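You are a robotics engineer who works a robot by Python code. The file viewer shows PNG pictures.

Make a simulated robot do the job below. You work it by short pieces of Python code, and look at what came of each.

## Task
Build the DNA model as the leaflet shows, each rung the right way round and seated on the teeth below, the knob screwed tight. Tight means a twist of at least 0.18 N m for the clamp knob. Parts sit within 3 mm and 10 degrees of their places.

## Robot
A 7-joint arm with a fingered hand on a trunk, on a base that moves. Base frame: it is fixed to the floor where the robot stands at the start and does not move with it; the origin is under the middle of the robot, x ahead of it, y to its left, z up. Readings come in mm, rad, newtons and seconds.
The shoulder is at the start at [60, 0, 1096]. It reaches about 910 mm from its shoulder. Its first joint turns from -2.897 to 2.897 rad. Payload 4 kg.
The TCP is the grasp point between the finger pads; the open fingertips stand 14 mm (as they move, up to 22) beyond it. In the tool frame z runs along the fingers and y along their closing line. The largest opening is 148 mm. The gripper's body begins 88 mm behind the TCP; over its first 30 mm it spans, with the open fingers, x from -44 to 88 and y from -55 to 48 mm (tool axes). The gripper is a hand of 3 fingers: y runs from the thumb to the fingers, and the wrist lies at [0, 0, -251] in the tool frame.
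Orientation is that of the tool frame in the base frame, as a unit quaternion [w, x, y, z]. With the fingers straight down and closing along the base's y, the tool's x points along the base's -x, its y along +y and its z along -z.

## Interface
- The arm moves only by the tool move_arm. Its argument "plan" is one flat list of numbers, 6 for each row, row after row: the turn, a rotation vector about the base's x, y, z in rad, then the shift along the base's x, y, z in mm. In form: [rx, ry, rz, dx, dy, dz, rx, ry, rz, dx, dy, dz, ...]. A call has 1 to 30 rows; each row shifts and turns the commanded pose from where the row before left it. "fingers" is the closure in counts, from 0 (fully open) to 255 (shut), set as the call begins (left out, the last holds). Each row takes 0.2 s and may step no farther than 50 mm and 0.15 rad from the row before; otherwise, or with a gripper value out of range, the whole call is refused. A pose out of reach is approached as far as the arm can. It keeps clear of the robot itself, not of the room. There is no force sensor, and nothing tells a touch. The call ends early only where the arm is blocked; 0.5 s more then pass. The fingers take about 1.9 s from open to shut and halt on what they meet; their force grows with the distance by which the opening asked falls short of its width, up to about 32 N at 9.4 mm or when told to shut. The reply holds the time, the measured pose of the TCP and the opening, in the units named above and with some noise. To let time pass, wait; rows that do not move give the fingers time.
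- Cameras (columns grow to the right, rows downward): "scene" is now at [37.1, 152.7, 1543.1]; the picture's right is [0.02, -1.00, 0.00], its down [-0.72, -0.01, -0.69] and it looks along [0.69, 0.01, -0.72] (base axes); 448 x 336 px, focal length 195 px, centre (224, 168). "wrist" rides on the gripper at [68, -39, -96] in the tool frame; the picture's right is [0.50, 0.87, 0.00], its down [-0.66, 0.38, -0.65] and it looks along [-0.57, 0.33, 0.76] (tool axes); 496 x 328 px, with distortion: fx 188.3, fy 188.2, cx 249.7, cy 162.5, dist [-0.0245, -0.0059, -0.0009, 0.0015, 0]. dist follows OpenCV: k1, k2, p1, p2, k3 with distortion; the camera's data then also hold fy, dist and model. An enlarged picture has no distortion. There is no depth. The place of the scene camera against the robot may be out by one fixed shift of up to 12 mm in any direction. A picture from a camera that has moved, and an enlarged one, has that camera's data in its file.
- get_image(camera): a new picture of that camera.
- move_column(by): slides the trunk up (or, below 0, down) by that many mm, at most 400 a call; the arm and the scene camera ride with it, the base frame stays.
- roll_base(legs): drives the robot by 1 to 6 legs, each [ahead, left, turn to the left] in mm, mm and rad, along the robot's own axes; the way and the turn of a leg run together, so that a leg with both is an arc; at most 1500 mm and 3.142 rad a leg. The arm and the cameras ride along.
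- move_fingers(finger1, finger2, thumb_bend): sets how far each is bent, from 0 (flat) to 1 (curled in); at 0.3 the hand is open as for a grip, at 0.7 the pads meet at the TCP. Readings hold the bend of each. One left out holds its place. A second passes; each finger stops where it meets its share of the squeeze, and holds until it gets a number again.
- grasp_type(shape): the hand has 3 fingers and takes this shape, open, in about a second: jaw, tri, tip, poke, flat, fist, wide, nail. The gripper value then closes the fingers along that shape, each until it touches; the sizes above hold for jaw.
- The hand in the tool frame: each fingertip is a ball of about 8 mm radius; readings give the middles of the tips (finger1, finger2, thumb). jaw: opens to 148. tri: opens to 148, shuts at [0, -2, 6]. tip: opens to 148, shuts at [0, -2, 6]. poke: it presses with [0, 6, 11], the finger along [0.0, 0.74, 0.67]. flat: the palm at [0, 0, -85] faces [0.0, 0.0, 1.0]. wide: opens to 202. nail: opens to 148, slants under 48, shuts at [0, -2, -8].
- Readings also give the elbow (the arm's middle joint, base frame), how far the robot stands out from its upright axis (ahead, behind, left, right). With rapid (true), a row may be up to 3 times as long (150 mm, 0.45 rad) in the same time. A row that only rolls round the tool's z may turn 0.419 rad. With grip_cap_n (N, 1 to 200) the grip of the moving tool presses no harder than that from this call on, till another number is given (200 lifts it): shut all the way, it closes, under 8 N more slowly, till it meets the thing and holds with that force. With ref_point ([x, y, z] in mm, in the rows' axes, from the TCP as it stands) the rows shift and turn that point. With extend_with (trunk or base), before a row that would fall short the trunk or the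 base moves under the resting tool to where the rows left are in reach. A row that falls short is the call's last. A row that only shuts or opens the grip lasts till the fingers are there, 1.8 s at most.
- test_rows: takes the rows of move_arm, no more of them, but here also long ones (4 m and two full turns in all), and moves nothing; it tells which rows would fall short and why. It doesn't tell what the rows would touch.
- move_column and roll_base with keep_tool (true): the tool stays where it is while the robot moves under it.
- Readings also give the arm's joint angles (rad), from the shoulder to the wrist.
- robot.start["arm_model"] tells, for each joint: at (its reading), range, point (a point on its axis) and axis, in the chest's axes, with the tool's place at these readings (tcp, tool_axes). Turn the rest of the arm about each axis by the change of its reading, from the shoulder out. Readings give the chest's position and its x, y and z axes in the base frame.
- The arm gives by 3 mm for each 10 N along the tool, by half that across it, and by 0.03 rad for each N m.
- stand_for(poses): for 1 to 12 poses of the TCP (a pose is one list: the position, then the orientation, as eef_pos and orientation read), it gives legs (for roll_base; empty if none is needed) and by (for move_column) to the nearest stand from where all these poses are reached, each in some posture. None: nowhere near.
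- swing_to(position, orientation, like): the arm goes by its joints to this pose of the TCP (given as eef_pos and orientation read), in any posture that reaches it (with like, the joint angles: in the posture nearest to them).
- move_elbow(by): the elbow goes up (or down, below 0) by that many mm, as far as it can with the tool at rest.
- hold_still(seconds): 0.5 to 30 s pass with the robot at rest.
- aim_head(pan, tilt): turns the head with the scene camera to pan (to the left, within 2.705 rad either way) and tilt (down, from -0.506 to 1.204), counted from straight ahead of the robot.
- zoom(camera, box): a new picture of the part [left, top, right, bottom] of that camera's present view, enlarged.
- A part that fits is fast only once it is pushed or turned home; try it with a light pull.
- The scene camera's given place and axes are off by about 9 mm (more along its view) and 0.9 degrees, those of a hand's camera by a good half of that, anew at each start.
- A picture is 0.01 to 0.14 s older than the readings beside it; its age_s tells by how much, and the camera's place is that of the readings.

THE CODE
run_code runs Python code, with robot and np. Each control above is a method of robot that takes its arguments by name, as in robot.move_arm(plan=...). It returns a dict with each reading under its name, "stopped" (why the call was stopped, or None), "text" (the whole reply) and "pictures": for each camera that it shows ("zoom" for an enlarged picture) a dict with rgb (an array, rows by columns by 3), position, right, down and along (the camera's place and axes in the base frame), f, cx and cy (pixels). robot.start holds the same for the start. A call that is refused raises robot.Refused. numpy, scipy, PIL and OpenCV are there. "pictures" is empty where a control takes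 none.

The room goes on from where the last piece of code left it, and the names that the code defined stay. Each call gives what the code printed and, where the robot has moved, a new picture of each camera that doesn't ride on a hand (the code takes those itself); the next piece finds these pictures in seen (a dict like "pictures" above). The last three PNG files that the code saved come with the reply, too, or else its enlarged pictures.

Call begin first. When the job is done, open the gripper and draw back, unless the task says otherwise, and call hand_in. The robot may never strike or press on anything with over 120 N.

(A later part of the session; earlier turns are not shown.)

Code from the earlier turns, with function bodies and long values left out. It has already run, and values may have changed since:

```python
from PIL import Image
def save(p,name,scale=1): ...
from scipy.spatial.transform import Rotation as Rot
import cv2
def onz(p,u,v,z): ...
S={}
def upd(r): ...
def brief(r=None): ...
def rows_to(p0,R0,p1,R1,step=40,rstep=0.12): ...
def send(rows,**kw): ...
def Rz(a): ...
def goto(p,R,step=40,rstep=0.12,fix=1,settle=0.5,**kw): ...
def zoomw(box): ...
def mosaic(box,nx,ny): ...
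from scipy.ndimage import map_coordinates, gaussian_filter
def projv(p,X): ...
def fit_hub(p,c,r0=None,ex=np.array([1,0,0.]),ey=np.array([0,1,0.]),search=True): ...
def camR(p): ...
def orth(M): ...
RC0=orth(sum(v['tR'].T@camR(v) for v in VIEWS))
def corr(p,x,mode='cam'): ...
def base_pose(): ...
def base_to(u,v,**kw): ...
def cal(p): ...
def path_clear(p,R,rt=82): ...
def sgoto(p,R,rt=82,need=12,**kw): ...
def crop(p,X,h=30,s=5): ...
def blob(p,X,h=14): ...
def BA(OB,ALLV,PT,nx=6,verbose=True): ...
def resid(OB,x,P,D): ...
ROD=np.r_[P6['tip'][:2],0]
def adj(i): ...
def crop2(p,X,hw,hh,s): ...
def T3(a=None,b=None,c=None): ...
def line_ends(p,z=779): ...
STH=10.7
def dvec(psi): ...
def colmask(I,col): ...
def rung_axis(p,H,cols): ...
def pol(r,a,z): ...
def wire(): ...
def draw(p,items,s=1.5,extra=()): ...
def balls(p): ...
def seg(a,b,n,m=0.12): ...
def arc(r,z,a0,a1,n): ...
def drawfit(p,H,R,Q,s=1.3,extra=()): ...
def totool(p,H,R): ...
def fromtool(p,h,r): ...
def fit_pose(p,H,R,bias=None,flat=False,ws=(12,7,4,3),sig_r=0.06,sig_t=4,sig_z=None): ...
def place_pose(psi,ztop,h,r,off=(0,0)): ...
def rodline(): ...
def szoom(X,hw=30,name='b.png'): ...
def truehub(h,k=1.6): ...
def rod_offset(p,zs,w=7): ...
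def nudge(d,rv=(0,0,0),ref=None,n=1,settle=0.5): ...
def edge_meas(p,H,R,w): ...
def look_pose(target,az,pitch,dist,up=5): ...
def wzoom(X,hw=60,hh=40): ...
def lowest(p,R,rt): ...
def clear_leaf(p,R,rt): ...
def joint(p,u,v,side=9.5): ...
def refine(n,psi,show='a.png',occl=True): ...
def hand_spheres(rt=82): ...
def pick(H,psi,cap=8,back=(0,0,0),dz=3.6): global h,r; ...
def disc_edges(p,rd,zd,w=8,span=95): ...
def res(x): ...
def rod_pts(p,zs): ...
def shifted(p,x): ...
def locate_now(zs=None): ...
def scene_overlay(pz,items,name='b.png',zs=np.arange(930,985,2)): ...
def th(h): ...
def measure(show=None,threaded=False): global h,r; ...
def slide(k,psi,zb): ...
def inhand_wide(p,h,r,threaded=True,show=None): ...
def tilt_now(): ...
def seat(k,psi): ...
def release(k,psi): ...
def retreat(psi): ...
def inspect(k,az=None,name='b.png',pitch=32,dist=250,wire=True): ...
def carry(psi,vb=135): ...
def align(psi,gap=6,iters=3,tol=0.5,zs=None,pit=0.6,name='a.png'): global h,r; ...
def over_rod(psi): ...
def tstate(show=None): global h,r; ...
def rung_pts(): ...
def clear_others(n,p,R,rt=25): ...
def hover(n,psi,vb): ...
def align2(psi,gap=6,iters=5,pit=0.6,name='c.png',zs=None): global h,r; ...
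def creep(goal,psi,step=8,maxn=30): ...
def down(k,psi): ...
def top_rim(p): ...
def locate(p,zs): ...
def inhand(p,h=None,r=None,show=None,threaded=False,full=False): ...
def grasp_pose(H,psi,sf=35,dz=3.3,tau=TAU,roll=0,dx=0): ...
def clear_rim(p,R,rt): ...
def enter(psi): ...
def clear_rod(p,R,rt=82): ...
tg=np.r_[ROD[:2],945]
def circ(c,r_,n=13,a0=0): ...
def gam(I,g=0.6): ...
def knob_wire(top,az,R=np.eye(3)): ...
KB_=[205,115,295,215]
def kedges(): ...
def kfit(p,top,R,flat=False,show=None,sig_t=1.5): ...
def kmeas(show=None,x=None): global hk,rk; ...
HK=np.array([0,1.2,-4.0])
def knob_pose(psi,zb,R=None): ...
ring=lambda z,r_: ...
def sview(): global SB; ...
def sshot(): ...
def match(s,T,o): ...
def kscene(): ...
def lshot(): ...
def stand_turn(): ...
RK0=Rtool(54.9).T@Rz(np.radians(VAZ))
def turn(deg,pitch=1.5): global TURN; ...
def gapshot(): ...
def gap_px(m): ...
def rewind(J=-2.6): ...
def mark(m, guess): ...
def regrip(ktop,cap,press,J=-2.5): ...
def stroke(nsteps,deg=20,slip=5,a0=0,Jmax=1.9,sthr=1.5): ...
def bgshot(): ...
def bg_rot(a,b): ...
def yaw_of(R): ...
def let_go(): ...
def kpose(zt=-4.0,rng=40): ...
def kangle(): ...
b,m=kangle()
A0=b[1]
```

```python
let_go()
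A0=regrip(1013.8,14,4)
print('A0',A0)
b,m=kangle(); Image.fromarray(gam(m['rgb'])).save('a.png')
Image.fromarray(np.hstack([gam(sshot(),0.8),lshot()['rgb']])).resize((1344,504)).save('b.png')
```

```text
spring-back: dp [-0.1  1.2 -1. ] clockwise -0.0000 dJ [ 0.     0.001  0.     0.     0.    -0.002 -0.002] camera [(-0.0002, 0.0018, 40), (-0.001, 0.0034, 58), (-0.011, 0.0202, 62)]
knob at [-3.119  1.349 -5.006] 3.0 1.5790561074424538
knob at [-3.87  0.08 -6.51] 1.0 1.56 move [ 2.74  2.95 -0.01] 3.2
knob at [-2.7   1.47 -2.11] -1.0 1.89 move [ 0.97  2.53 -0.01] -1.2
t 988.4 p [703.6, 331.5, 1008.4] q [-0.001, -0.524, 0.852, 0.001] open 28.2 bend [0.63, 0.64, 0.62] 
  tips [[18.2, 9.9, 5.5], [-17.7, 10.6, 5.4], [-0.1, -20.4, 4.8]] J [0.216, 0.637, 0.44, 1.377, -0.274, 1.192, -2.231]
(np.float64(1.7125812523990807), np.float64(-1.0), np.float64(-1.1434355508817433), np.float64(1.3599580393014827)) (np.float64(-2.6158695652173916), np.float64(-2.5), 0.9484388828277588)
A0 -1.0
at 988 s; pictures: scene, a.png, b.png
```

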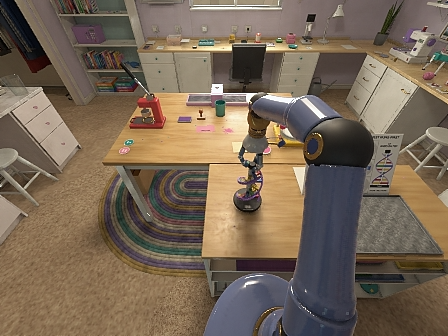

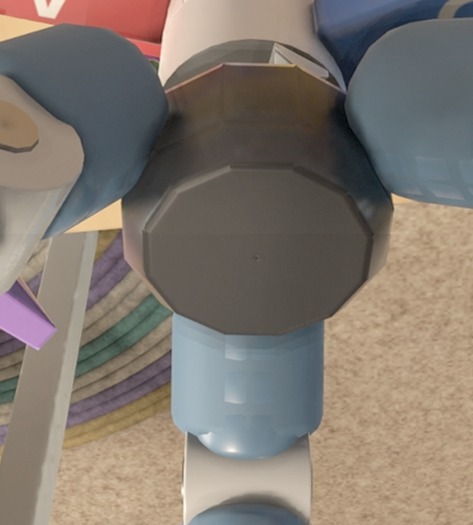

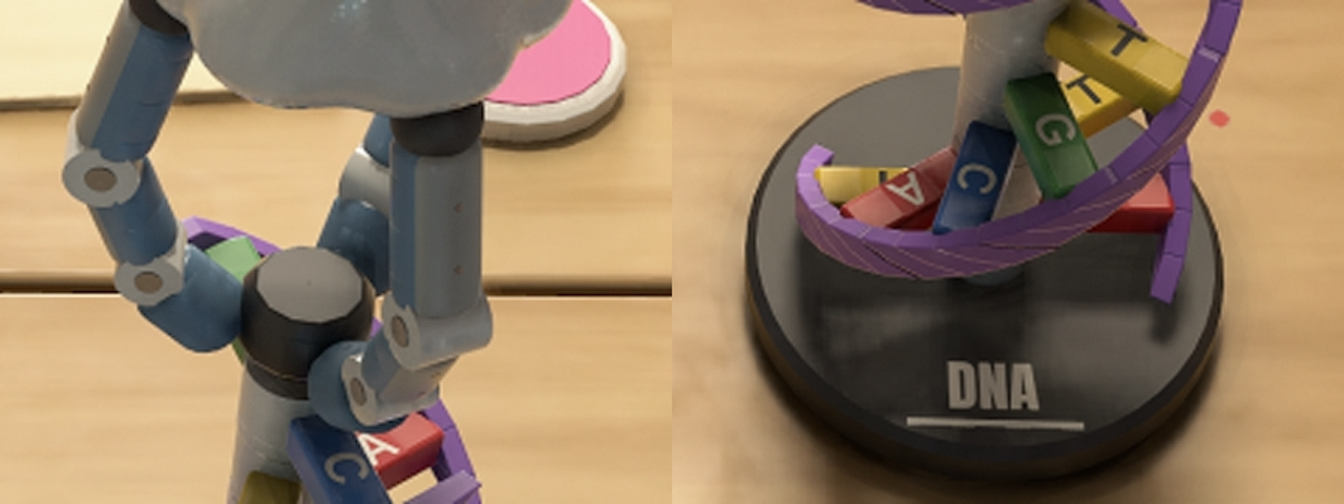

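```python
print(stroke(18,deg=15,a0=A0))
```

```text
955 J7 -1.995 stand -2.6 -2.5 0.95 knob [ 1.81  0.   -1.15  1.36] [ 703.7  331.4 1008.2] [[18.2, 9.9, 5.5], [-16.6, 10.0, 5.5], [-0.1, -20.4, 4.8]]
970 J7 -1.754 stand -2.6 -2.5 0.95 knob [ 1.93  1.   -1.08  1.46] [ 703.7  331.3 1008.2] [[18.2, 9.9, 5.5], [-16.6, 10.0, 5.5], [-0.1, -20.4, 4.8]]
985 J7 -1.518 stand -2.7 -2.8 0.95 knob [ 1.92  0.   -1.34  1.34] [ 703.7  331.2 1008. ] [[18.2, 9.9, 5.5], [-16.6, 10.0, 5.5], [-0.1, -20.4, 4.8]]
1000 J7 -1.278 stand -2.6 -2.5 0.95 knob [ 1.87 -1.   -1.66  1.4 ] [ 703.3  331.  1008.1] [[18.3, 11.2, 4.7], [-17.9, 9.6, 6.1], [-0.1, -20.4, 4.8]]
1015 J7 -1.04 stand -2.6 -2.2 0.95 knob [ 1.82  0.   -1.72  1.58] [ 705.   329.2 1006.9] [[18.3, 11.2, 4.7], [-17.9, 9.6, 6.1], [-0.1, -20.4, 4.8]]
1030 J7 -0.798 stand -2.7 -2.5 0.95 knob [ 1.84  2.   -1.54  1.6 ] [ 705.   329.2 1006.8] [[18.2, 10.4, 5.2], [-18.5, 11.2, 6.0], [-0.1, -20.4, 4.8]]
1045 J7 -0.557 stand -2.7 -2.2 0.95 knob [ 1.9   1.   -1.69  1.96] [ 704.8  329.1 1006.7] [[18.2, 10.4, 5.2], [-18.5, 11.2, 6.0], [-0.1, -20.4, 4.8]]
1060 J7 -0.316 stand -2.7 -2.2 0.95 knob [ 1.96 -1.   -2.07  1.93] [ 704.   331.  1007.7] [[17.2, 11.1, 4.9], [-17.7, 9.1, 6.4], [-0.1, -20.4, 4.8]]
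1075 J7 -0.079 stand -2.7 -2.2 0.95 knob [ 2.    0.   -1.75  1.86] [ 704.2  330.9 1007.7] [[17.9, 10.4, 5.0], [-17.7, 9.1, 6.4], [-0.1, -20.4, 4.8]]
1090 J7 0.162 stand -2.7 -2.2 0.95 knob [ 1.87  1.   -1.88  1.94] [ 704.1  330.9 1007.4] [[17.9, 11.0, 5.4], [-17.3, 10.8, 5.2], [-0.1, -20.4, 4.8]]
1105 J7 0.4 stand -2.9 -2.2 0.95 knob [ 1.84  1.   -1.68  1.96] [ 704.   331.  1007.5] [[17.9, 11.0, 5.4], [-17.3, 10.8, 5.2], [-0.1, -20.4, 4.8]]
1120 J7 0.639 stand -2.7 -2.2 0.95 knob [ 1.73  0.   -1.61  1.78] [ 704.1  331.  1007.4] [[17.9, 11.0, 5.4], [-17.9, 8.7, 4.6], [-0.1, -20.4, 4.8]]
1135 J7 0.88 stand -3.0 -2.5 0.95 knob [ 1.53  1.   -2.45  2.16] [ 704.5  331.3 1007.4] [[17.9, 11.0, 5.4], [-17.9, 8.7, 4.6], [-0.1, -20.4, 4.8]]
1150 J7 1.119 stand -2.7 -2.5 0.95 knob [ 1.66  1.   -1.92  1.56] [ 704.6  331.2 1007.6] [[18.1, 9.7, 5.0], [-18.1, 10.0, 5.9], [-0.1, -20.4, 4.8]]
1165 J7 1.358 stand -2.9 -2.8 0.95 knob [ 1.62  0.   -2.05  1.64] [ 703.7  331.1 1007.5] [[18.2, 10.5, 5.6], [-17.9, 10.7, 5.2], [-0.1, -20.4, 4.8]]
1180 J7 1.6 stand -3.0 -2.5 0.95 knob [ 1.57  1.   -2.07  2.2 ] [ 703.5  331.3 1006.5] [[18.2, 10.5, 5.6], [-17.9, 10.7, 5.2], [-0.1, -20.4, 4.8]]
1195 J7 1.834 stand -2.9 -2.8 0.95 knob [ 1.48  1.   -1.87  1.94] [ 703.8  331.4 1006.8] [[18.2, 11.5, 5.5], [-18.6, 10.7, 6.4], [-0.1, -20.4, 4.8]]
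limit
at 1013 s; pictures: scene, a.png, b.png
```

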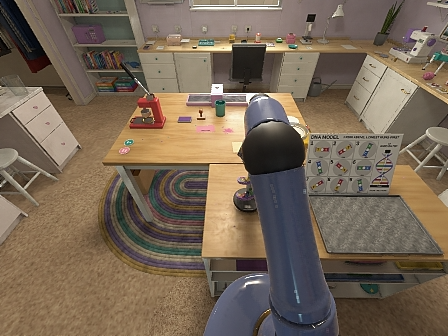

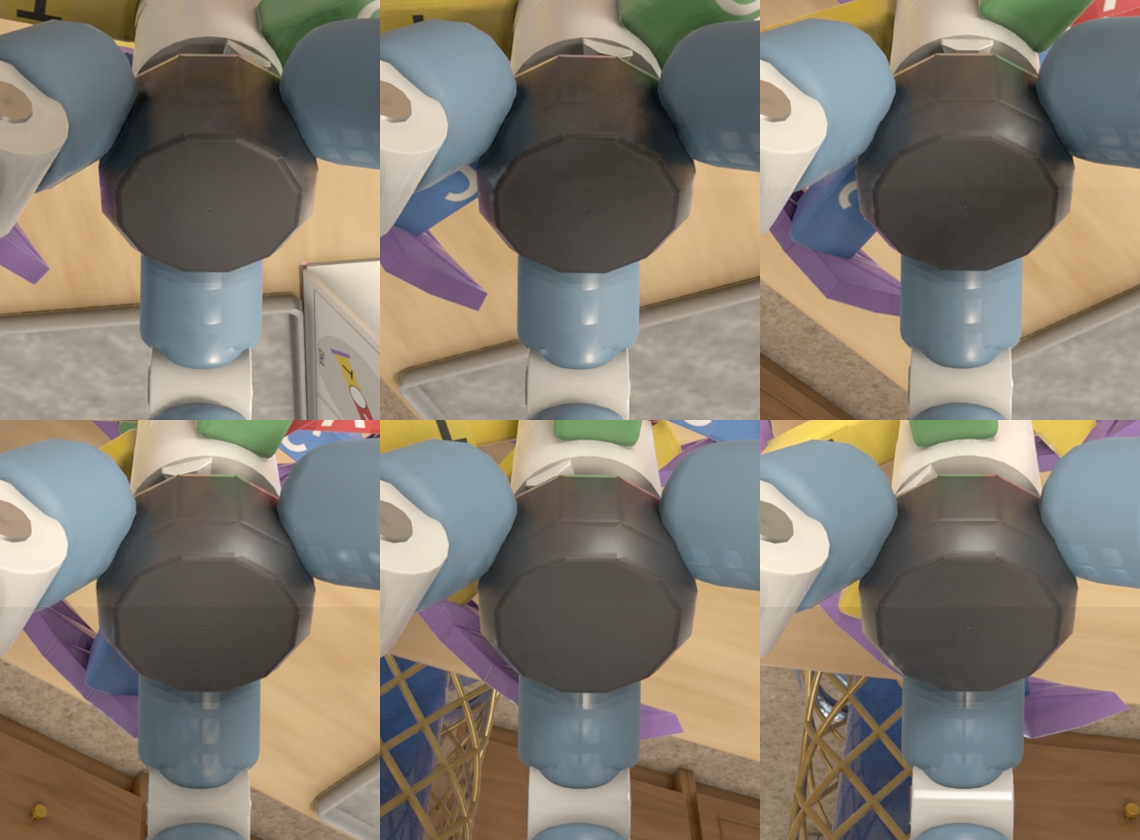

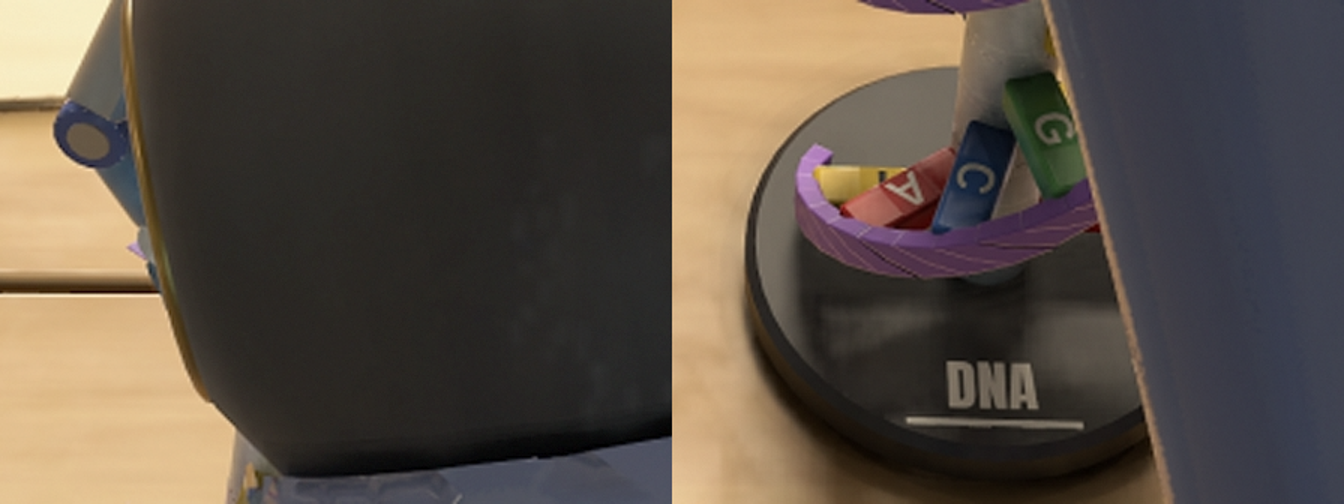

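```python
let_go()
A0=regrip(1012.8,14,4)
print('A0',A0)
print(stroke(18,deg=15,a0=A0))
```

```text
spring-back: dp [ 0.5  0.3 -0.9] clockwise -0.0020 dJ [ 0.     0.002  0.001  0.     0.002 -0.002 -0.001] camera [(0.0002, 0.0022, 50), (-0.0005, 0.0034, 37), (0.019, 0.0157, 64)]
knob at [-1.147  2.835 -6.897] 1.0 1.590960400391566
knob at [-2.9   1.09 -5.81] 0.0 1.8 move [ 0.66  2.83 -0.01] 2.5
knob at [ 0.14  0.85 -5.2 ] 0.0 1.72 move [ 0.32 -0.21 -0.  ] 1.9
t 1029.9 p [706.2, 329.7, 1007.5] q [-0.002, -0.636, 0.772, 0.001] open 26.5 bend [0.63, 0.63, 0.63] 
  tips [[19.3, 11.2, 6.4], [-18.0, 10.5, 4.9], [-0.4, -18.8, 5.3]] J [0.244, 0.653, 0.492, 1.37, -0.314, 1.201, -2.48]
(np.float64(1.6834923921405545), np.float64(1.0), np.float64(-0.9570031175021129), np.float64(2.8712185999714657)) (np.float64(-2.740434782608696), np.float64(-2.25), 0.948822557926178)
A0 1.0
1210 J7 -2.248 stand -2.7 -2.2 0.95 knob [ 1.74  1.   -0.81  2.51] [ 705.9  329.3 1007.3] [[19.2, 11.1, 5.9], [-18.0, 10.5, 4.9], [0.4, -18.7, 6.1]]
1225 J7 -2.007 stand -2.9 -2.5 0.95 knob [ 1.77  1.   -0.95  2.87] [ 704.6  329.4 1007.7] [[19.2, 11.1, 5.9], [-18.0, 10.5, 4.9], [0.4, -18.7, 6.1]]
1240 J7 -1.773 stand -3.0 -2.2 0.95 knob [ 1.89  2.   -0.75  2.61] [ 704.4  329.3 1007.6] [[17.7, 10.6, 4.9], [-18.0, 10.5, 4.9], [0.4, -18.7, 6.1]]
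1255 J7 -1.531 stand -2.7 -2.2 0.95 knob [ 1.95  0.   -1.2   2.48] [ 704.1  329.5 1007.3] [[19.1, 11.0, 5.2], [-18.0, 10.5, 4.9], [0.3, -19.5, 4.7]]
1270 J7 -1.295 stand -3.0 -2.5 0.94 knob [ 1.85  0.   -0.93  2.31] [ 703.9  329.6 1007.1] [[19.1, 11.0, 5.2], [-18.0, 10.5, 4.9], [0.3, -19.5, 4.7]]
1285 J7 -1.054 stand -2.9 -2.5 0.95 knob [ 1.87  1.   -1.26  2.65] [ 703.6  329.5 1007. ] [[19.1, 11.0, 5.2], [-18.0, 10.5, 4.9], [0.3, -19.5, 4.7]]
1300 J7 -0.817 stand -2.7 -2.5 0.95 knob [ 1.87  2.   -1.08  2.68] [ 704.1  327.4 1007. ] [[19.1, 11.0, 5.2], [-18.0, 10.5, 4.9], [0.3, -19.5, 4.7]]
1315 J7 -0.578 stand -3.0 -2.2 0.95 knob [ 1.95  3.   -1.13  2.57] [ 703.9  327.7 1007.1] [[18.9, 10.3, 5.1], [-18.0, 10.5, 4.9], [0.3, -19.5, 4.7]]
1330 J7 -0.335 stand -2.9 -2.2 0.95 knob [ 1.92  2.   -1.2   2.48] [ 703.6  328.  1006.9] [[18.9, 10.3, 5.1], [-18.0, 10.5, 4.9], [0.3, -19.5, 4.7]]
1345 J7 -0.098 stand -2.9 -2.5 0.95 knob [ 1.95  2.   -1.19  2.47] [ 702.7  329.1 1006.6] [[18.9, 10.3, 5.1], [-17.9, 10.0, 5.4], [0.3, -19.5, 4.7]]
1360 J7 0.143 stand -3.0 -2.2 0.94 knob [ 1.92  2.   -1.46  2.64] [ 702.4  329.4 1006.5] [[18.9, 10.3, 5.1], [-18.2, 11.5, 5.3], [0.3, -19.5, 4.7]]
1375 J7 0.379 stand -3.0 -2.5 0.94 knob [ 1.87  2.   -1.46  2.64] [ 703.5  330.2 1005.8] [[18.9, 10.3, 5.1], [-18.2, 11.5, 5.3], [0.3, -19.5, 4.7]]
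1390 J7 0.623 stand -2.9 -2.5 0.94 knob [ 1.79  0.   -2.03  2.58] [ 701.8  331.2 1006.5] [[17.7, 10.1, 5.8], [-18.2, 10.0, 4.5], [0.3, -19.5, 4.7]]
1405 J7 0.86 stand -3.0 -2.5 0.94 knob [ 1.59  1.   -1.99  2.96] [ 701.6  331.4 1006.3] [[19.2, 10.1, 4.9], [-18.5, 11.5, 5.0], [0.3, -19.5, 4.7]]
1420 J7 1.101 stand -2.7 -2.5 0.94 knob [ 1.64  3.   -1.72  2.8 ] [ 702.   331.7 1006.4] [[19.4, 10.8, 5.0], [-18.5, 11.5, 5.0], [0.3, -19.5, 4.7]]
1435 J7 1.337 stand -2.9 -2.5 0.94 knob [ 1.65  3.   -1.79  2.97] [ 703.1  331.2 1006.7] [[19.4, 10.8, 5.0], [-18.5, 11.5, 5.0], [0.3, -19.5, 4.7]]
1450 J7 1.576 stand -2.9 -2.2 0.94 knob [ 1.56  5.   -1.61  3.27] [ 703.1  331.5 1006.4] [[19.1, 10.1, 4.6], [-17.8, 10.6, 5.6], [0.3, -19.5, 4.7]]
1465 J7 1.813 stand -2.9 -2.5 0.94 knob [ 1.54  2.   -2.11  3.04] [ 703.  332. 1005.] [[17.5, 11.0, 6.1], [-17.5, 11.3, 4.2], [0.3, -19.5, 4.7]]
done
at 1056 s; pictures: scene, a.png, b.png
```

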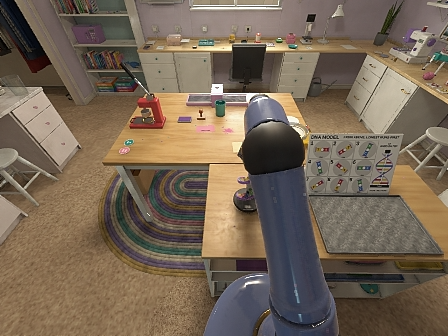

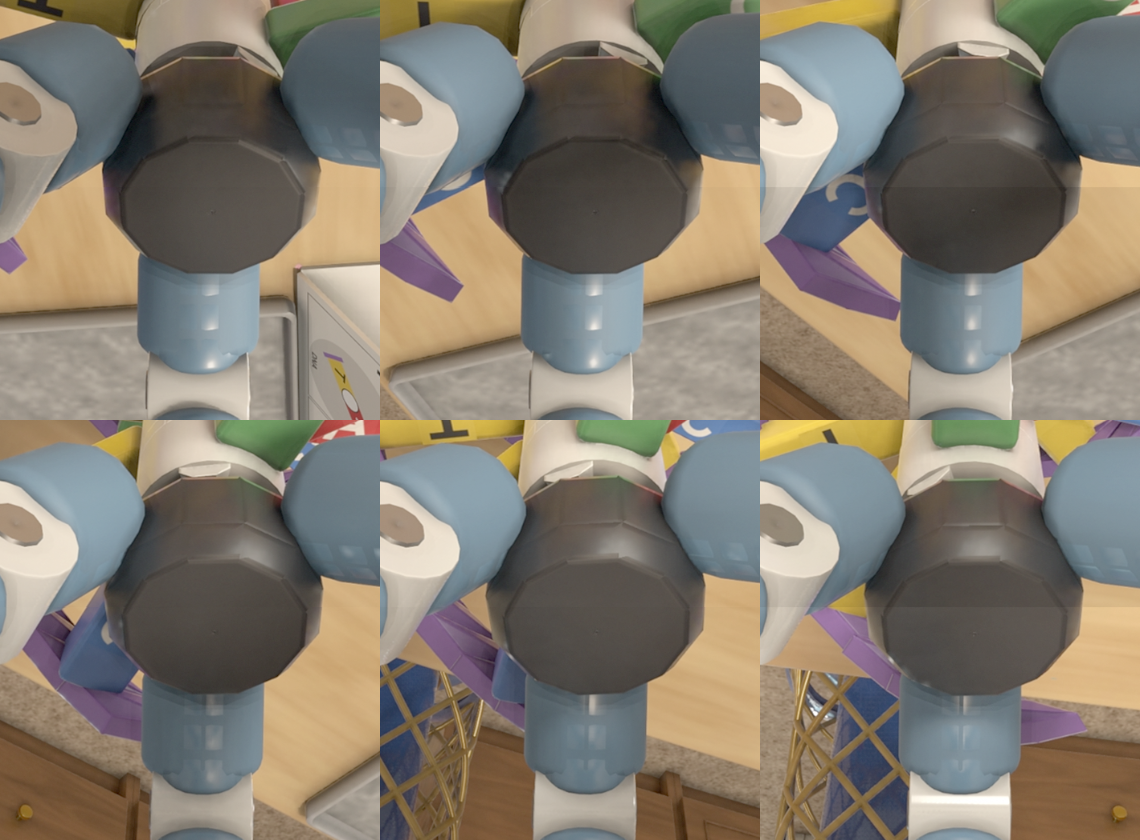

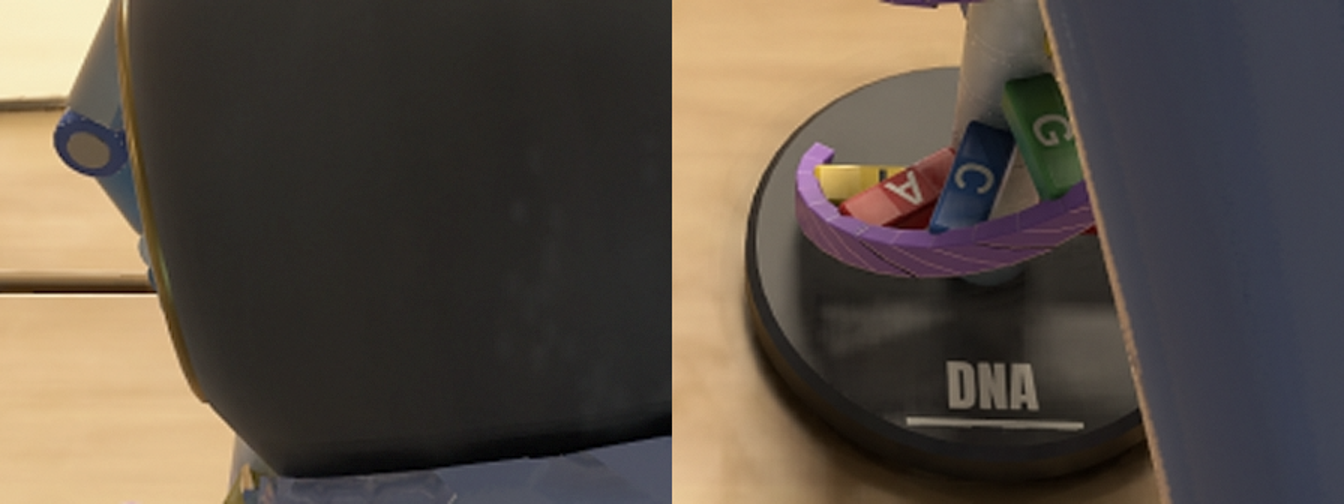

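```python
let_go()
print('tg' in globals() and tg)
```

```text
spring-back: dp [ 0.2 -0.4 -1.7] clockwise -0.0000 dJ [ 0.     0.002  0.001  0.001  0.    -0.003  0.002] camera [(0.0025, 0.0015, 48), (0.0028, 0.0041, 47), (0.0014, 0.0037, 74)]
[702.638 328.923 945.   ]
at 1058 s; pictures: scene, 2716_zoom.png, 2717_zoom.png, 2718_zoom.png
```

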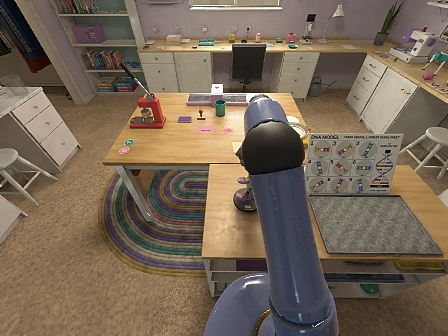

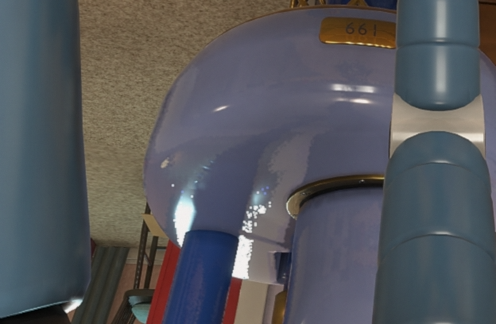

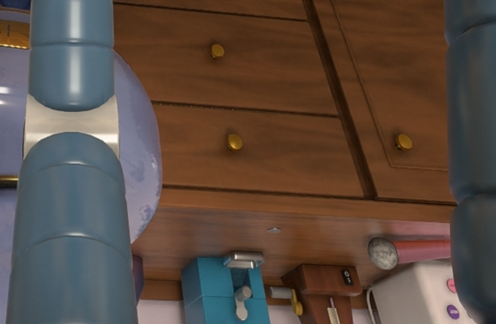

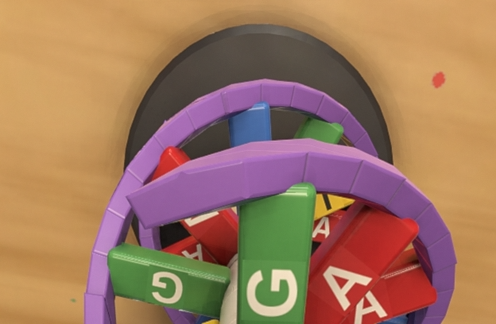

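```python
nudge([0,0,60],n=3); brief()
rows=[[0,0,0.12,0,0,0]]*24
send(rows); upd(robot.hold_still(seconds=0.5)); brief()
z,lat,s=kscene(); Image.fromarray(gam(s,0.8)).resize((896,672)).save('a.png')
KP=np.array([ROD[0]+1,ROD[1]+1,992.])
for pitch,dist in [(25,290),(10,200),(5,180),(15,200)]:
    p,R=look_pose(KP,STH+25,pitch,dist,up=3)
    rr=rows_to(S['p'],S['R'],p,R,40,0.12)
    print(pitch,dist,p,clear_rod(p,R,76),path_clear(p,R,76),len(rr),robot.test_rows(plan=[float(x) for row in rr for x in row])['text'][:300])
```

```text
t 1059.9 p [703.0, 331.8, 1062.8] q [0.001, 0.996, -0.094, 0.001] open 47.8 bend [0.58, 0.58, 0.57] 
  tips [[27.2, 14.8, 6.8], [-26.8, 16.3, 4.5], [0.2, -30.9, 4.3]] J [-0.382, 0.599, -0.504, 1.281, 0.281, 1.332, 1.84]
t 1065.6 p [702.9, 331.0, 1064.9] q [0.0, 0.221, 0.975, 0.001] open 47.8 bend [0.58, 0.58, 0.57] 
  tips [[27.2, 14.8, 6.8], [-26.8, 16.3, 4.5], [0.2, -30.9, 4.3]] J [-0.014, 0.555, 0.086, 1.274, -0.044, 1.312, -0.831]
knob top z 1026.4 (bottom 1005.4) right 17.1  finger dz 18.8 (0.74 0.77) eef [ 702.9  331.  1064.9]
25 290 [ 575.469  240.052 1067.885] 101.6245886673655 60.22132864919827 6 every row is in reach
fingertips at the last pose, as now bent (base frame): [[552.0, 256.0, 1055.0], [601.0, 258.0, 1077.0], [583.0, 212.0, 1056.0]]
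10 200 [ 635.828  283.424 1009.158] 41.071544670394765 38.54802107310362 8 every row is in reach
fingertips at the last pose, as now bent (base frame): [[615.0, 302.0, 993.0], [658.0, 300.0, 1026.0], [646.0, 258.0, 994.0]]
5 180 [ 651.047  294.36  1000.185] 33.51226486656245 29.19785556189383 9 every row is in reach
fingertips at the last pose, as now bent (base frame): [[631.0, 313.0, 984.0], [672.0, 310.0, 1019.0], [662.0, 269.0, 985.0]]
15 200 [ 637.296  284.479 1016.257] 40.7739685619364 39.55442908246207 8 every row is in reach
fingertips at the last pose, as now bent (base frame): [[616.0, 302.0, 1001.0], [661.0, 302.0, 1030.0], [646.0, 258.0, 1002.0]]
at 1066 s; pictures: scene, a.png
```

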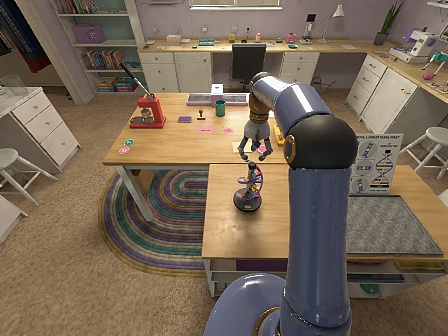

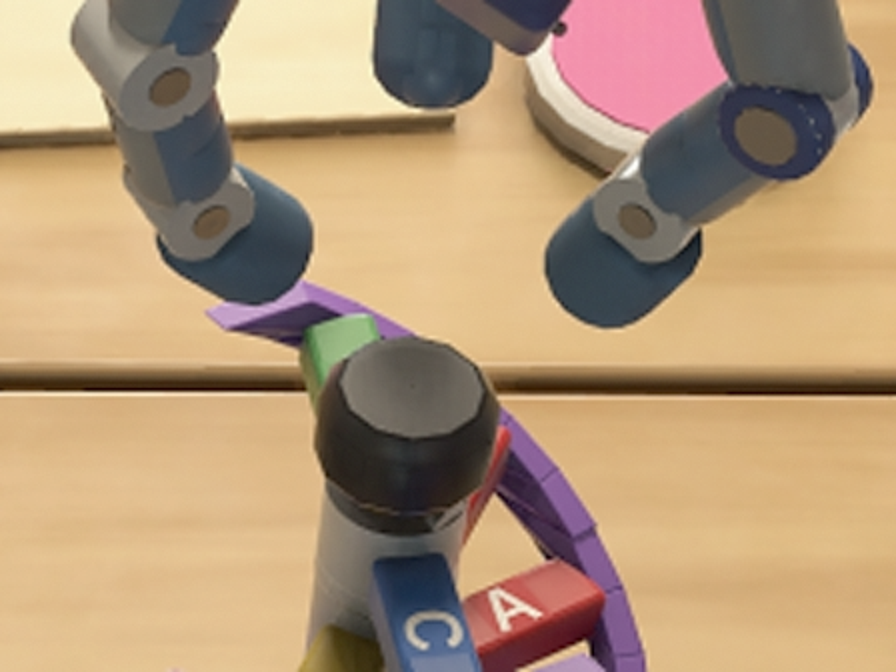

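```python
p,R=look_pose(KP,STH+25,25,290,up=3); sgoto(p,R,rt=50); 
upd(robot.move_arm(plan=[0]*12,fingers=60))
p,R=look_pose(KP,STH+25,8,200,up=3); print(path_clear(p,R,76)); sgoto(p,R,rt=76,step=20); brief()
m=wzoom(KP,42,28); Image.fromarray(gam(m['rgb'])).resize((1240,820),Image.BICUBIC).save('a.png')
for z in (988,992,1013): print(z,projv(m,np.array([[KP[0],KP[1],z]]))*2.5)
save(robot.get_image(camera='wrist')['pictures']['wrist'],'b.png',2)
```

```text
41.22766176879441
t 1079.0 p [637.1, 283.1, 1005.7] q [0.318, -0.047, 0.925, 0.202] open 109.3 bend [0.4, 0.4, 0.41] 
  tips [[56.7, 32.1, 5.7], [-54.6, 32.5, 5.9], [0.3, -64.0, 6.0]] J [-1.721, -0.459, -1.791, 2.37, 0.176, 0.01, -1.899]
988 [[625.434 359.289]]
992 [[624.443 413.569]]
1013 [[619.178 701.768]]
at 1079 s; pictures: scene, a.png, b.png
```

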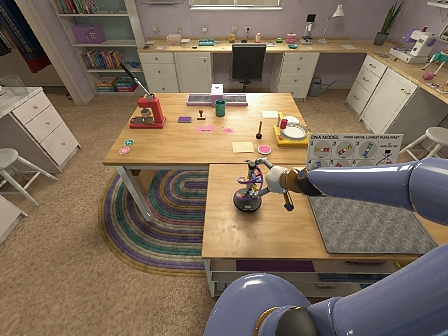

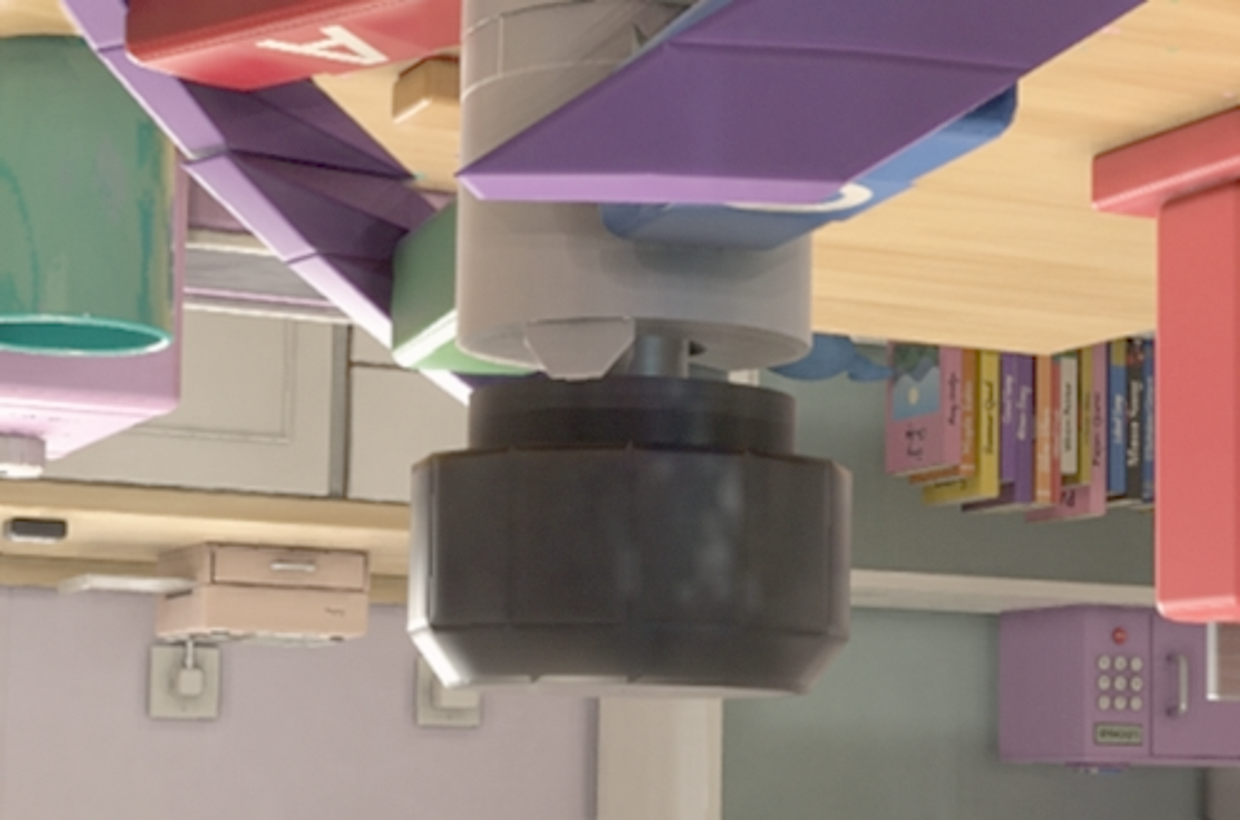

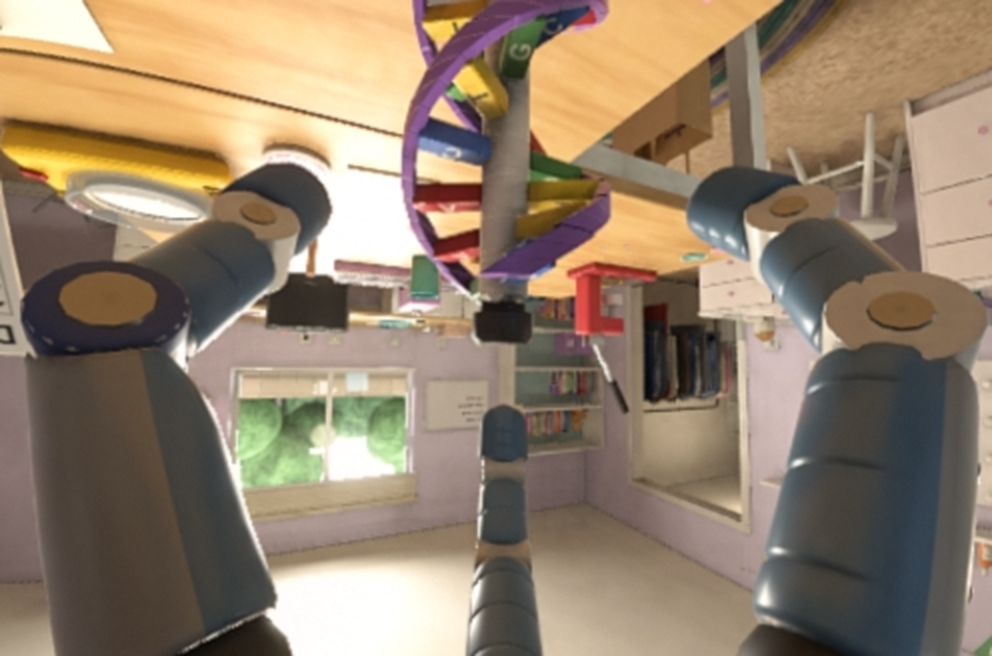

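```python
p,R=look_pose(KP,STH+25,0,175,up=3); print(p,path_clear(p,R,76)); rr=rows_to(S['p'],S['R'],p,R,20,0.12); print(robot.test_rows(plan=[float(x) for row in rr for x in row])['text'][:300])
sgoto(p,R,rt=76,step=15); brief(); print(S['r'].get('elbow'))
m=wzoom(KP,30,20); Image.fromarray(gam(m['rgb'])[::-1,::-1]).resize((1240,820),Image.BICUBIC).save('a.png'); print(m['position'],m['f'])
m_side1=m
```

```text
[654.725 297.003 994.623] 32.671704575787764
every row is in reach
fingertips at the last pose, as now bent (base frame): [[609.0, 334.0, 965.0], [690.0, 323.0, 1041.0], [675.0, 244.0, 965.0]]
t 1081.2 p [655.3, 297.7, 993.9] q [0.372, -0.046, 0.896, 0.239] open 109.3 bend [0.4, 0.4, 0.41] 
  tips [[56.7, 32.1, 5.7], [-54.6, 32.5, 5.9], [0.3, -64.0, 6.0]] J [-1.801, -0.649, -1.85, 2.4, 0.101, -0.211, -1.95]
[308.8, 16.9, 1359.9]
[562.227 228.352 990.732] 1524.4
at 1081 s; pictures: scene, a.png
```

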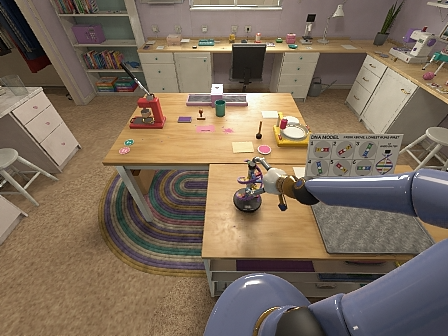

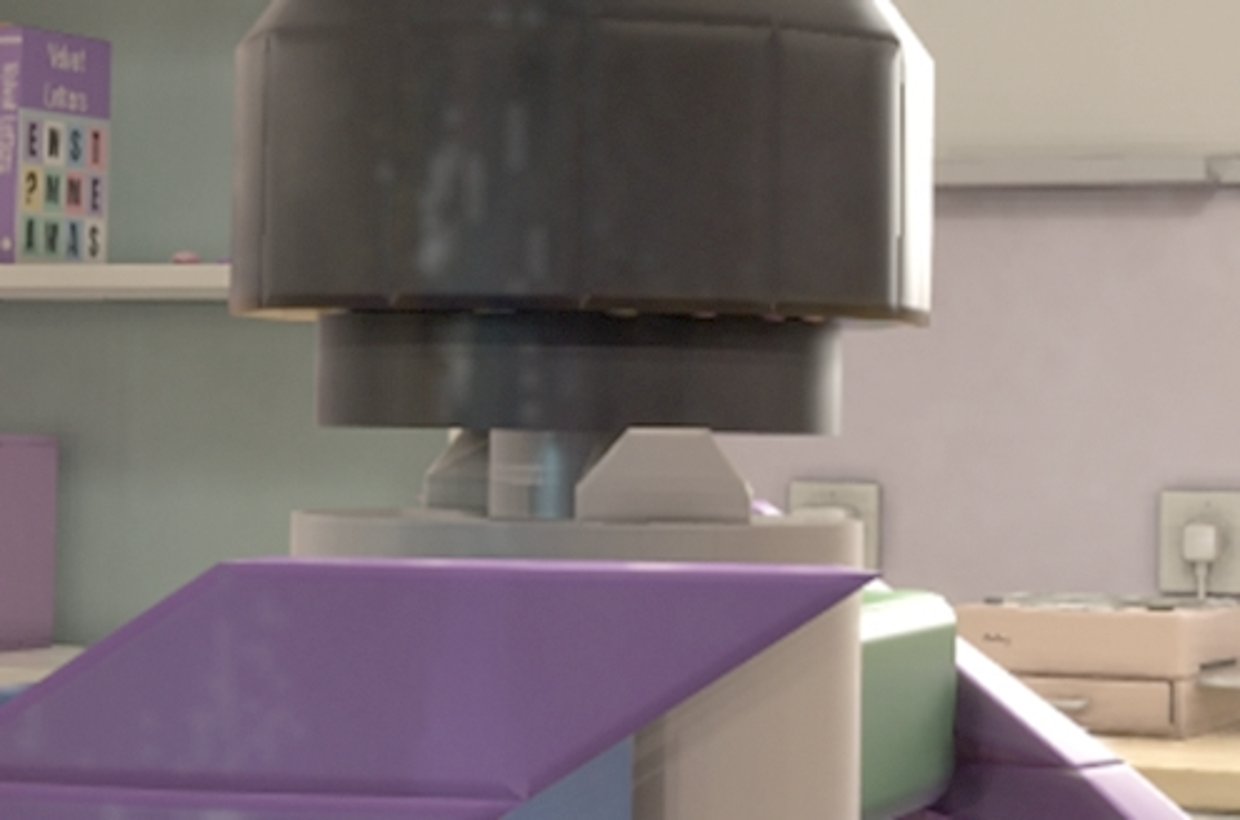

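```python
p,R=look_pose(KP,STH+25,25,290,up=3); sgoto(p,R,rt=76,step=25,fix=0)
upd(robot.move_arm(plan=[0]*12,fingers=175))
Rg=Rot.from_quat([-0.524,0.852,0,0]).as_matrix()
pk=np.array([703.6,330.3,1065.])
print(path_clear(pk,Rg,45)); sgoto(pk,Rg,rt=45); brief()
m=cal(mosaic([200,60,300,200],1,2)); 
print(projv(m,np.array([[KP[0],KP[1],1013.]])))
Image.fromarray(gam(m['rgb'])).save('a.png'); print(HK, S['R']@np.r_[HK[:2],0])
```

```text
54.25905706311802
t 1089.3 p [704.0, 329.2, 1064.3] q [0.0, -0.525, 0.851, -0.002] open 47.2 bend [0.57, 0.58, 0.57] 
  tips [[27.1, 16.0, 6.0], [-26.2, 14.5, 6.6], [-0.4, -31.5, 6.9]] J [-0.59, 0.712, -0.916, 1.279, 0.552, 1.407, -2.772]
[[229.851 256.194]]
[ 0.   1.2 -4. ] [-1.072  0.538 -0.004]
at 1089 s; pictures: scene, a.png
```

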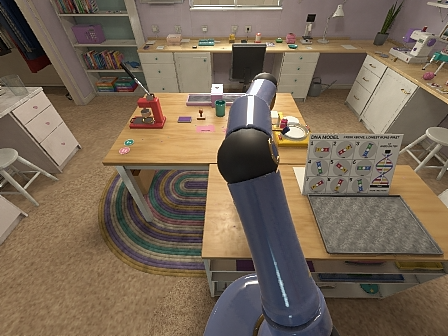

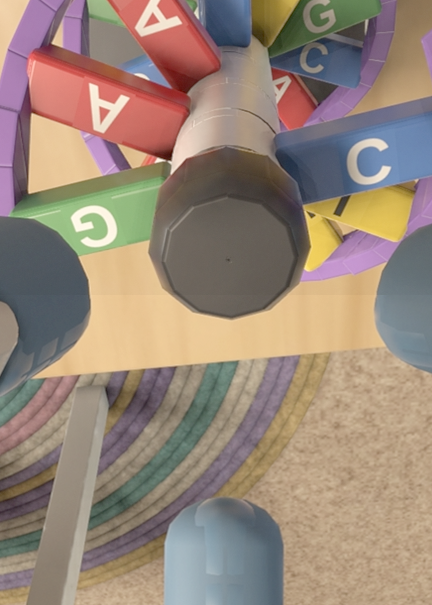

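```python
nudge([0,0,30],n=2)
print(S['r']['elbow'])
r=upd(robot.move_elbow(by=100)); print(r['text'][:200]); brief(); print(S['r']['elbow'])
```

```text
[376.4, 333.1, 1337.0]
t: 1092.0
eef_pos: [705.6, 329.1, 1094.0]
orientation: [-0.002, -0.524, 0.852, 0.001]
opening: 47.2
shape: jaw
bend: [0.57, 0.58, 0.57]
fingertips: [[27.1, 16.0, 6.0], [-26.2, 14.5, 6.6], [-0.4, -31.5
t 1092.0 p [705.6, 329.1, 1094.0] q [-0.002, -0.524, 0.852, 0.001] open 47.2 bend [0.57, 0.58, 0.57] 
  tips [[27.1, 16.0, 6.0], [-26.2, 14.5, 6.6], [-0.4, -31.5, 6.9]] J [-0.171, 0.555, -0.182, 1.197, 0.098, 1.4, -2.478]
[389.4, 262.2, 1363.3]
at 1092 s; pictures: scene
```

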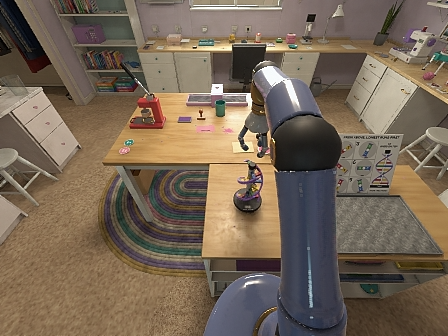

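```python
Rg2=Rz(np.radians(-60))@Rg
ax=np.array([703.2,330.0]); pg=np.r_[ax-(Rg2@np.r_[HK[:2],0])[:2],1040.]
goto(pg,Rg2); brief()
m=cal(mosaic([200,60,300,200],1,2)); print(projv(m,np.array([[ax[0],ax[1],1013.]]))); Image.fromarray(gam(m['rgb'])).save('c.png')
pg[2]=1010; goto(pg,Rg2,step=10); brief()
g,a,sc,m=kpose(S['p'][2]-1013.0); print(g,a,sc); Image.fromarray(gam(m['rgb'])).save('a.png'); print(stand_turn())
```

```text
t 1095.7 p [702.5, 327.6, 1040.9] q [0.003, -0.029, 1.0, -0.003] open 47.2 bend [0.57, 0.58, 0.57] 
  tips [[27.1, 16.0, 6.0], [-26.2, 14.5, 6.6], [-0.4, -31.5, 6.9]] J [-0.293, 0.583, -0.354, 1.346, 0.195, 1.244, -1.504]
[[238.832 326.883]]
t 1098.4 p [702.3, 328.9, 1010.2] q [0.002, -0.025, 1.0, 0.0] open 47.2 bend [0.57, 0.58, 0.57] 
  tips [[27.1, 16.0, 6.0], [-26.2, 14.5, 6.6], [-0.4, -31.5, 6.9]] J [-0.286, 0.611, -0.34, 1.396, 0.209, 1.168, -1.506]
[-1.331  1.062 -2.795] -12.0 1.8857564862979959
(np.float64(-2.865), np.float64(-1.0), 0.9354857206344604)
at 1098 s; pictures: scene, c.png, a.png
```

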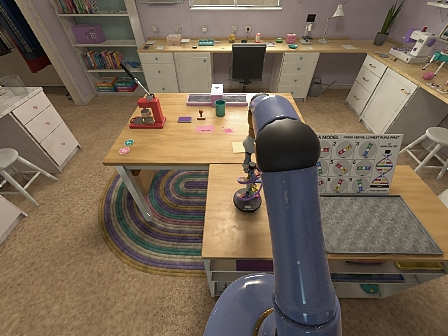

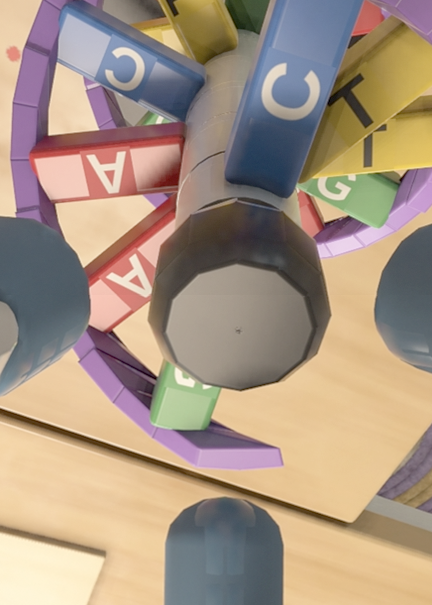

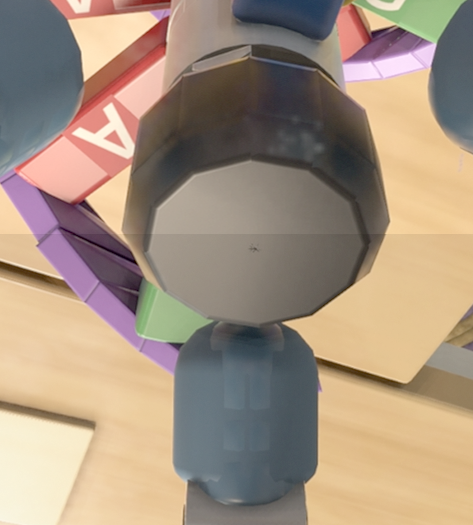

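```python
A0=regrip(1013.0,20,5.5,J=S['r']['joint angles'][6])
print(stroke(8,deg=5,a0=A0,slip=4,sthr=1.0))
```

```text
knob at [-1.331  1.062 -2.795] -12.0 1.9006934656320948
knob at [-0.26  1.36 -1.8 ] 0.0 1.96 move [0.28 0.12 0.  ] -1.5
knob at [-0.26  1.36 -1.8 ] 0.0 1.92 move [0.28 0.12 0.  ] -1.5
t 1106.1 p [703.1, 329.8, 1006.3] q [0.003, 0.079, 0.997, 0.001] open 27.6 bend [0.64, 0.63, 0.63] 
  tips [[18.3, 10.9, 4.8], [-18.1, 9.3, 4.5], [0.7, -19.4, 5.2]] J [-0.311, 0.62, -0.375, 1.398, 0.234, 1.162, -1.312]
(np.float64(1.944620622576848), np.float64(1.0), np.float64(-1.4967986800673758), np.float64(1.9815318899147094)) (np.float64(-2.865), np.float64(-1.5), 0.9344450235366821)
1470 J7 -1.234 stand -2.9 -1.0 0.93 knob [ 1.89  3.   -1.36  1.9 ] [ 703.2  329.7 1006.1] [[17.6, 9.9, 4.3], [-18.0, 11.0, 4.5], [0.7, -19.4, 5.2]]
1475 J7 -1.159 stand -2.9 -1.2 0.93 knob [ 1.84  5.   -1.31  2.27] [ 703.1  329.7 1006.1] [[17.6, 9.9, 4.3], [-18.0, 11.0, 4.5], [0.7, -19.4, 5.2]]
1480 J7 -1.079 stand -2.9 -1.2 0.93 knob [ 1.93  5.   -1.32  2.28] [ 702.9  329.7 1006.2] [[17.6, 9.9, 4.3], [-18.0, 11.0, 4.5], [0.7, -19.4, 5.2]]
1485 J7 -0.995 stand -2.7 -1.2 0.93 knob [ 1.97  1.   -2.16  2.39] [ 701.4  329.2 1007. ] [[17.0, 11.6, 5.0], [-19.1, 10.4, 5.3], [0.7, -19.4, 5.2]]
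1490 J7 -0.915 stand -2.9 -1.2 0.93 knob [ 1.95  1.   -1.97  2.4 ] [ 701.6  329.2 1006.8] [[17.0, 11.6, 5.0], [-19.1, 10.4, 5.3], [0.7, -19.4, 5.2]]
1495 J7 -0.834 stand -2.9 -1.2 0.93 knob [ 1.96  3.   -1.64  2.34] [ 701.6  329.3 1006.8] [[17.0, 11.6, 5.0], [-18.7, 11.5, 5.6], [0.7, -19.4, 5.2]]
1500 J7 -0.756 stand -3.0 -1.2 0.92 knob [ 1.9   4.   -1.24  2.1 ] [ 701.9  329.3 1007. ] [[17.4, 9.7, 5.3], [-17.6, 11.8, 5.0], [0.7, -19.4, 5.2]]
1505 J7 -0.688 stand -2.7 -2.5 0.93 knob [ 1.9   4.   -1.31  2.  ] [ 701.7  329.3 1006.8] [[17.4, 9.7, 5.3], [-17.6, 11.8, 5.0], [0.7, -19.4, 5.2]]
done
at 1115 s; pictures: scene, a.png, b.png
```

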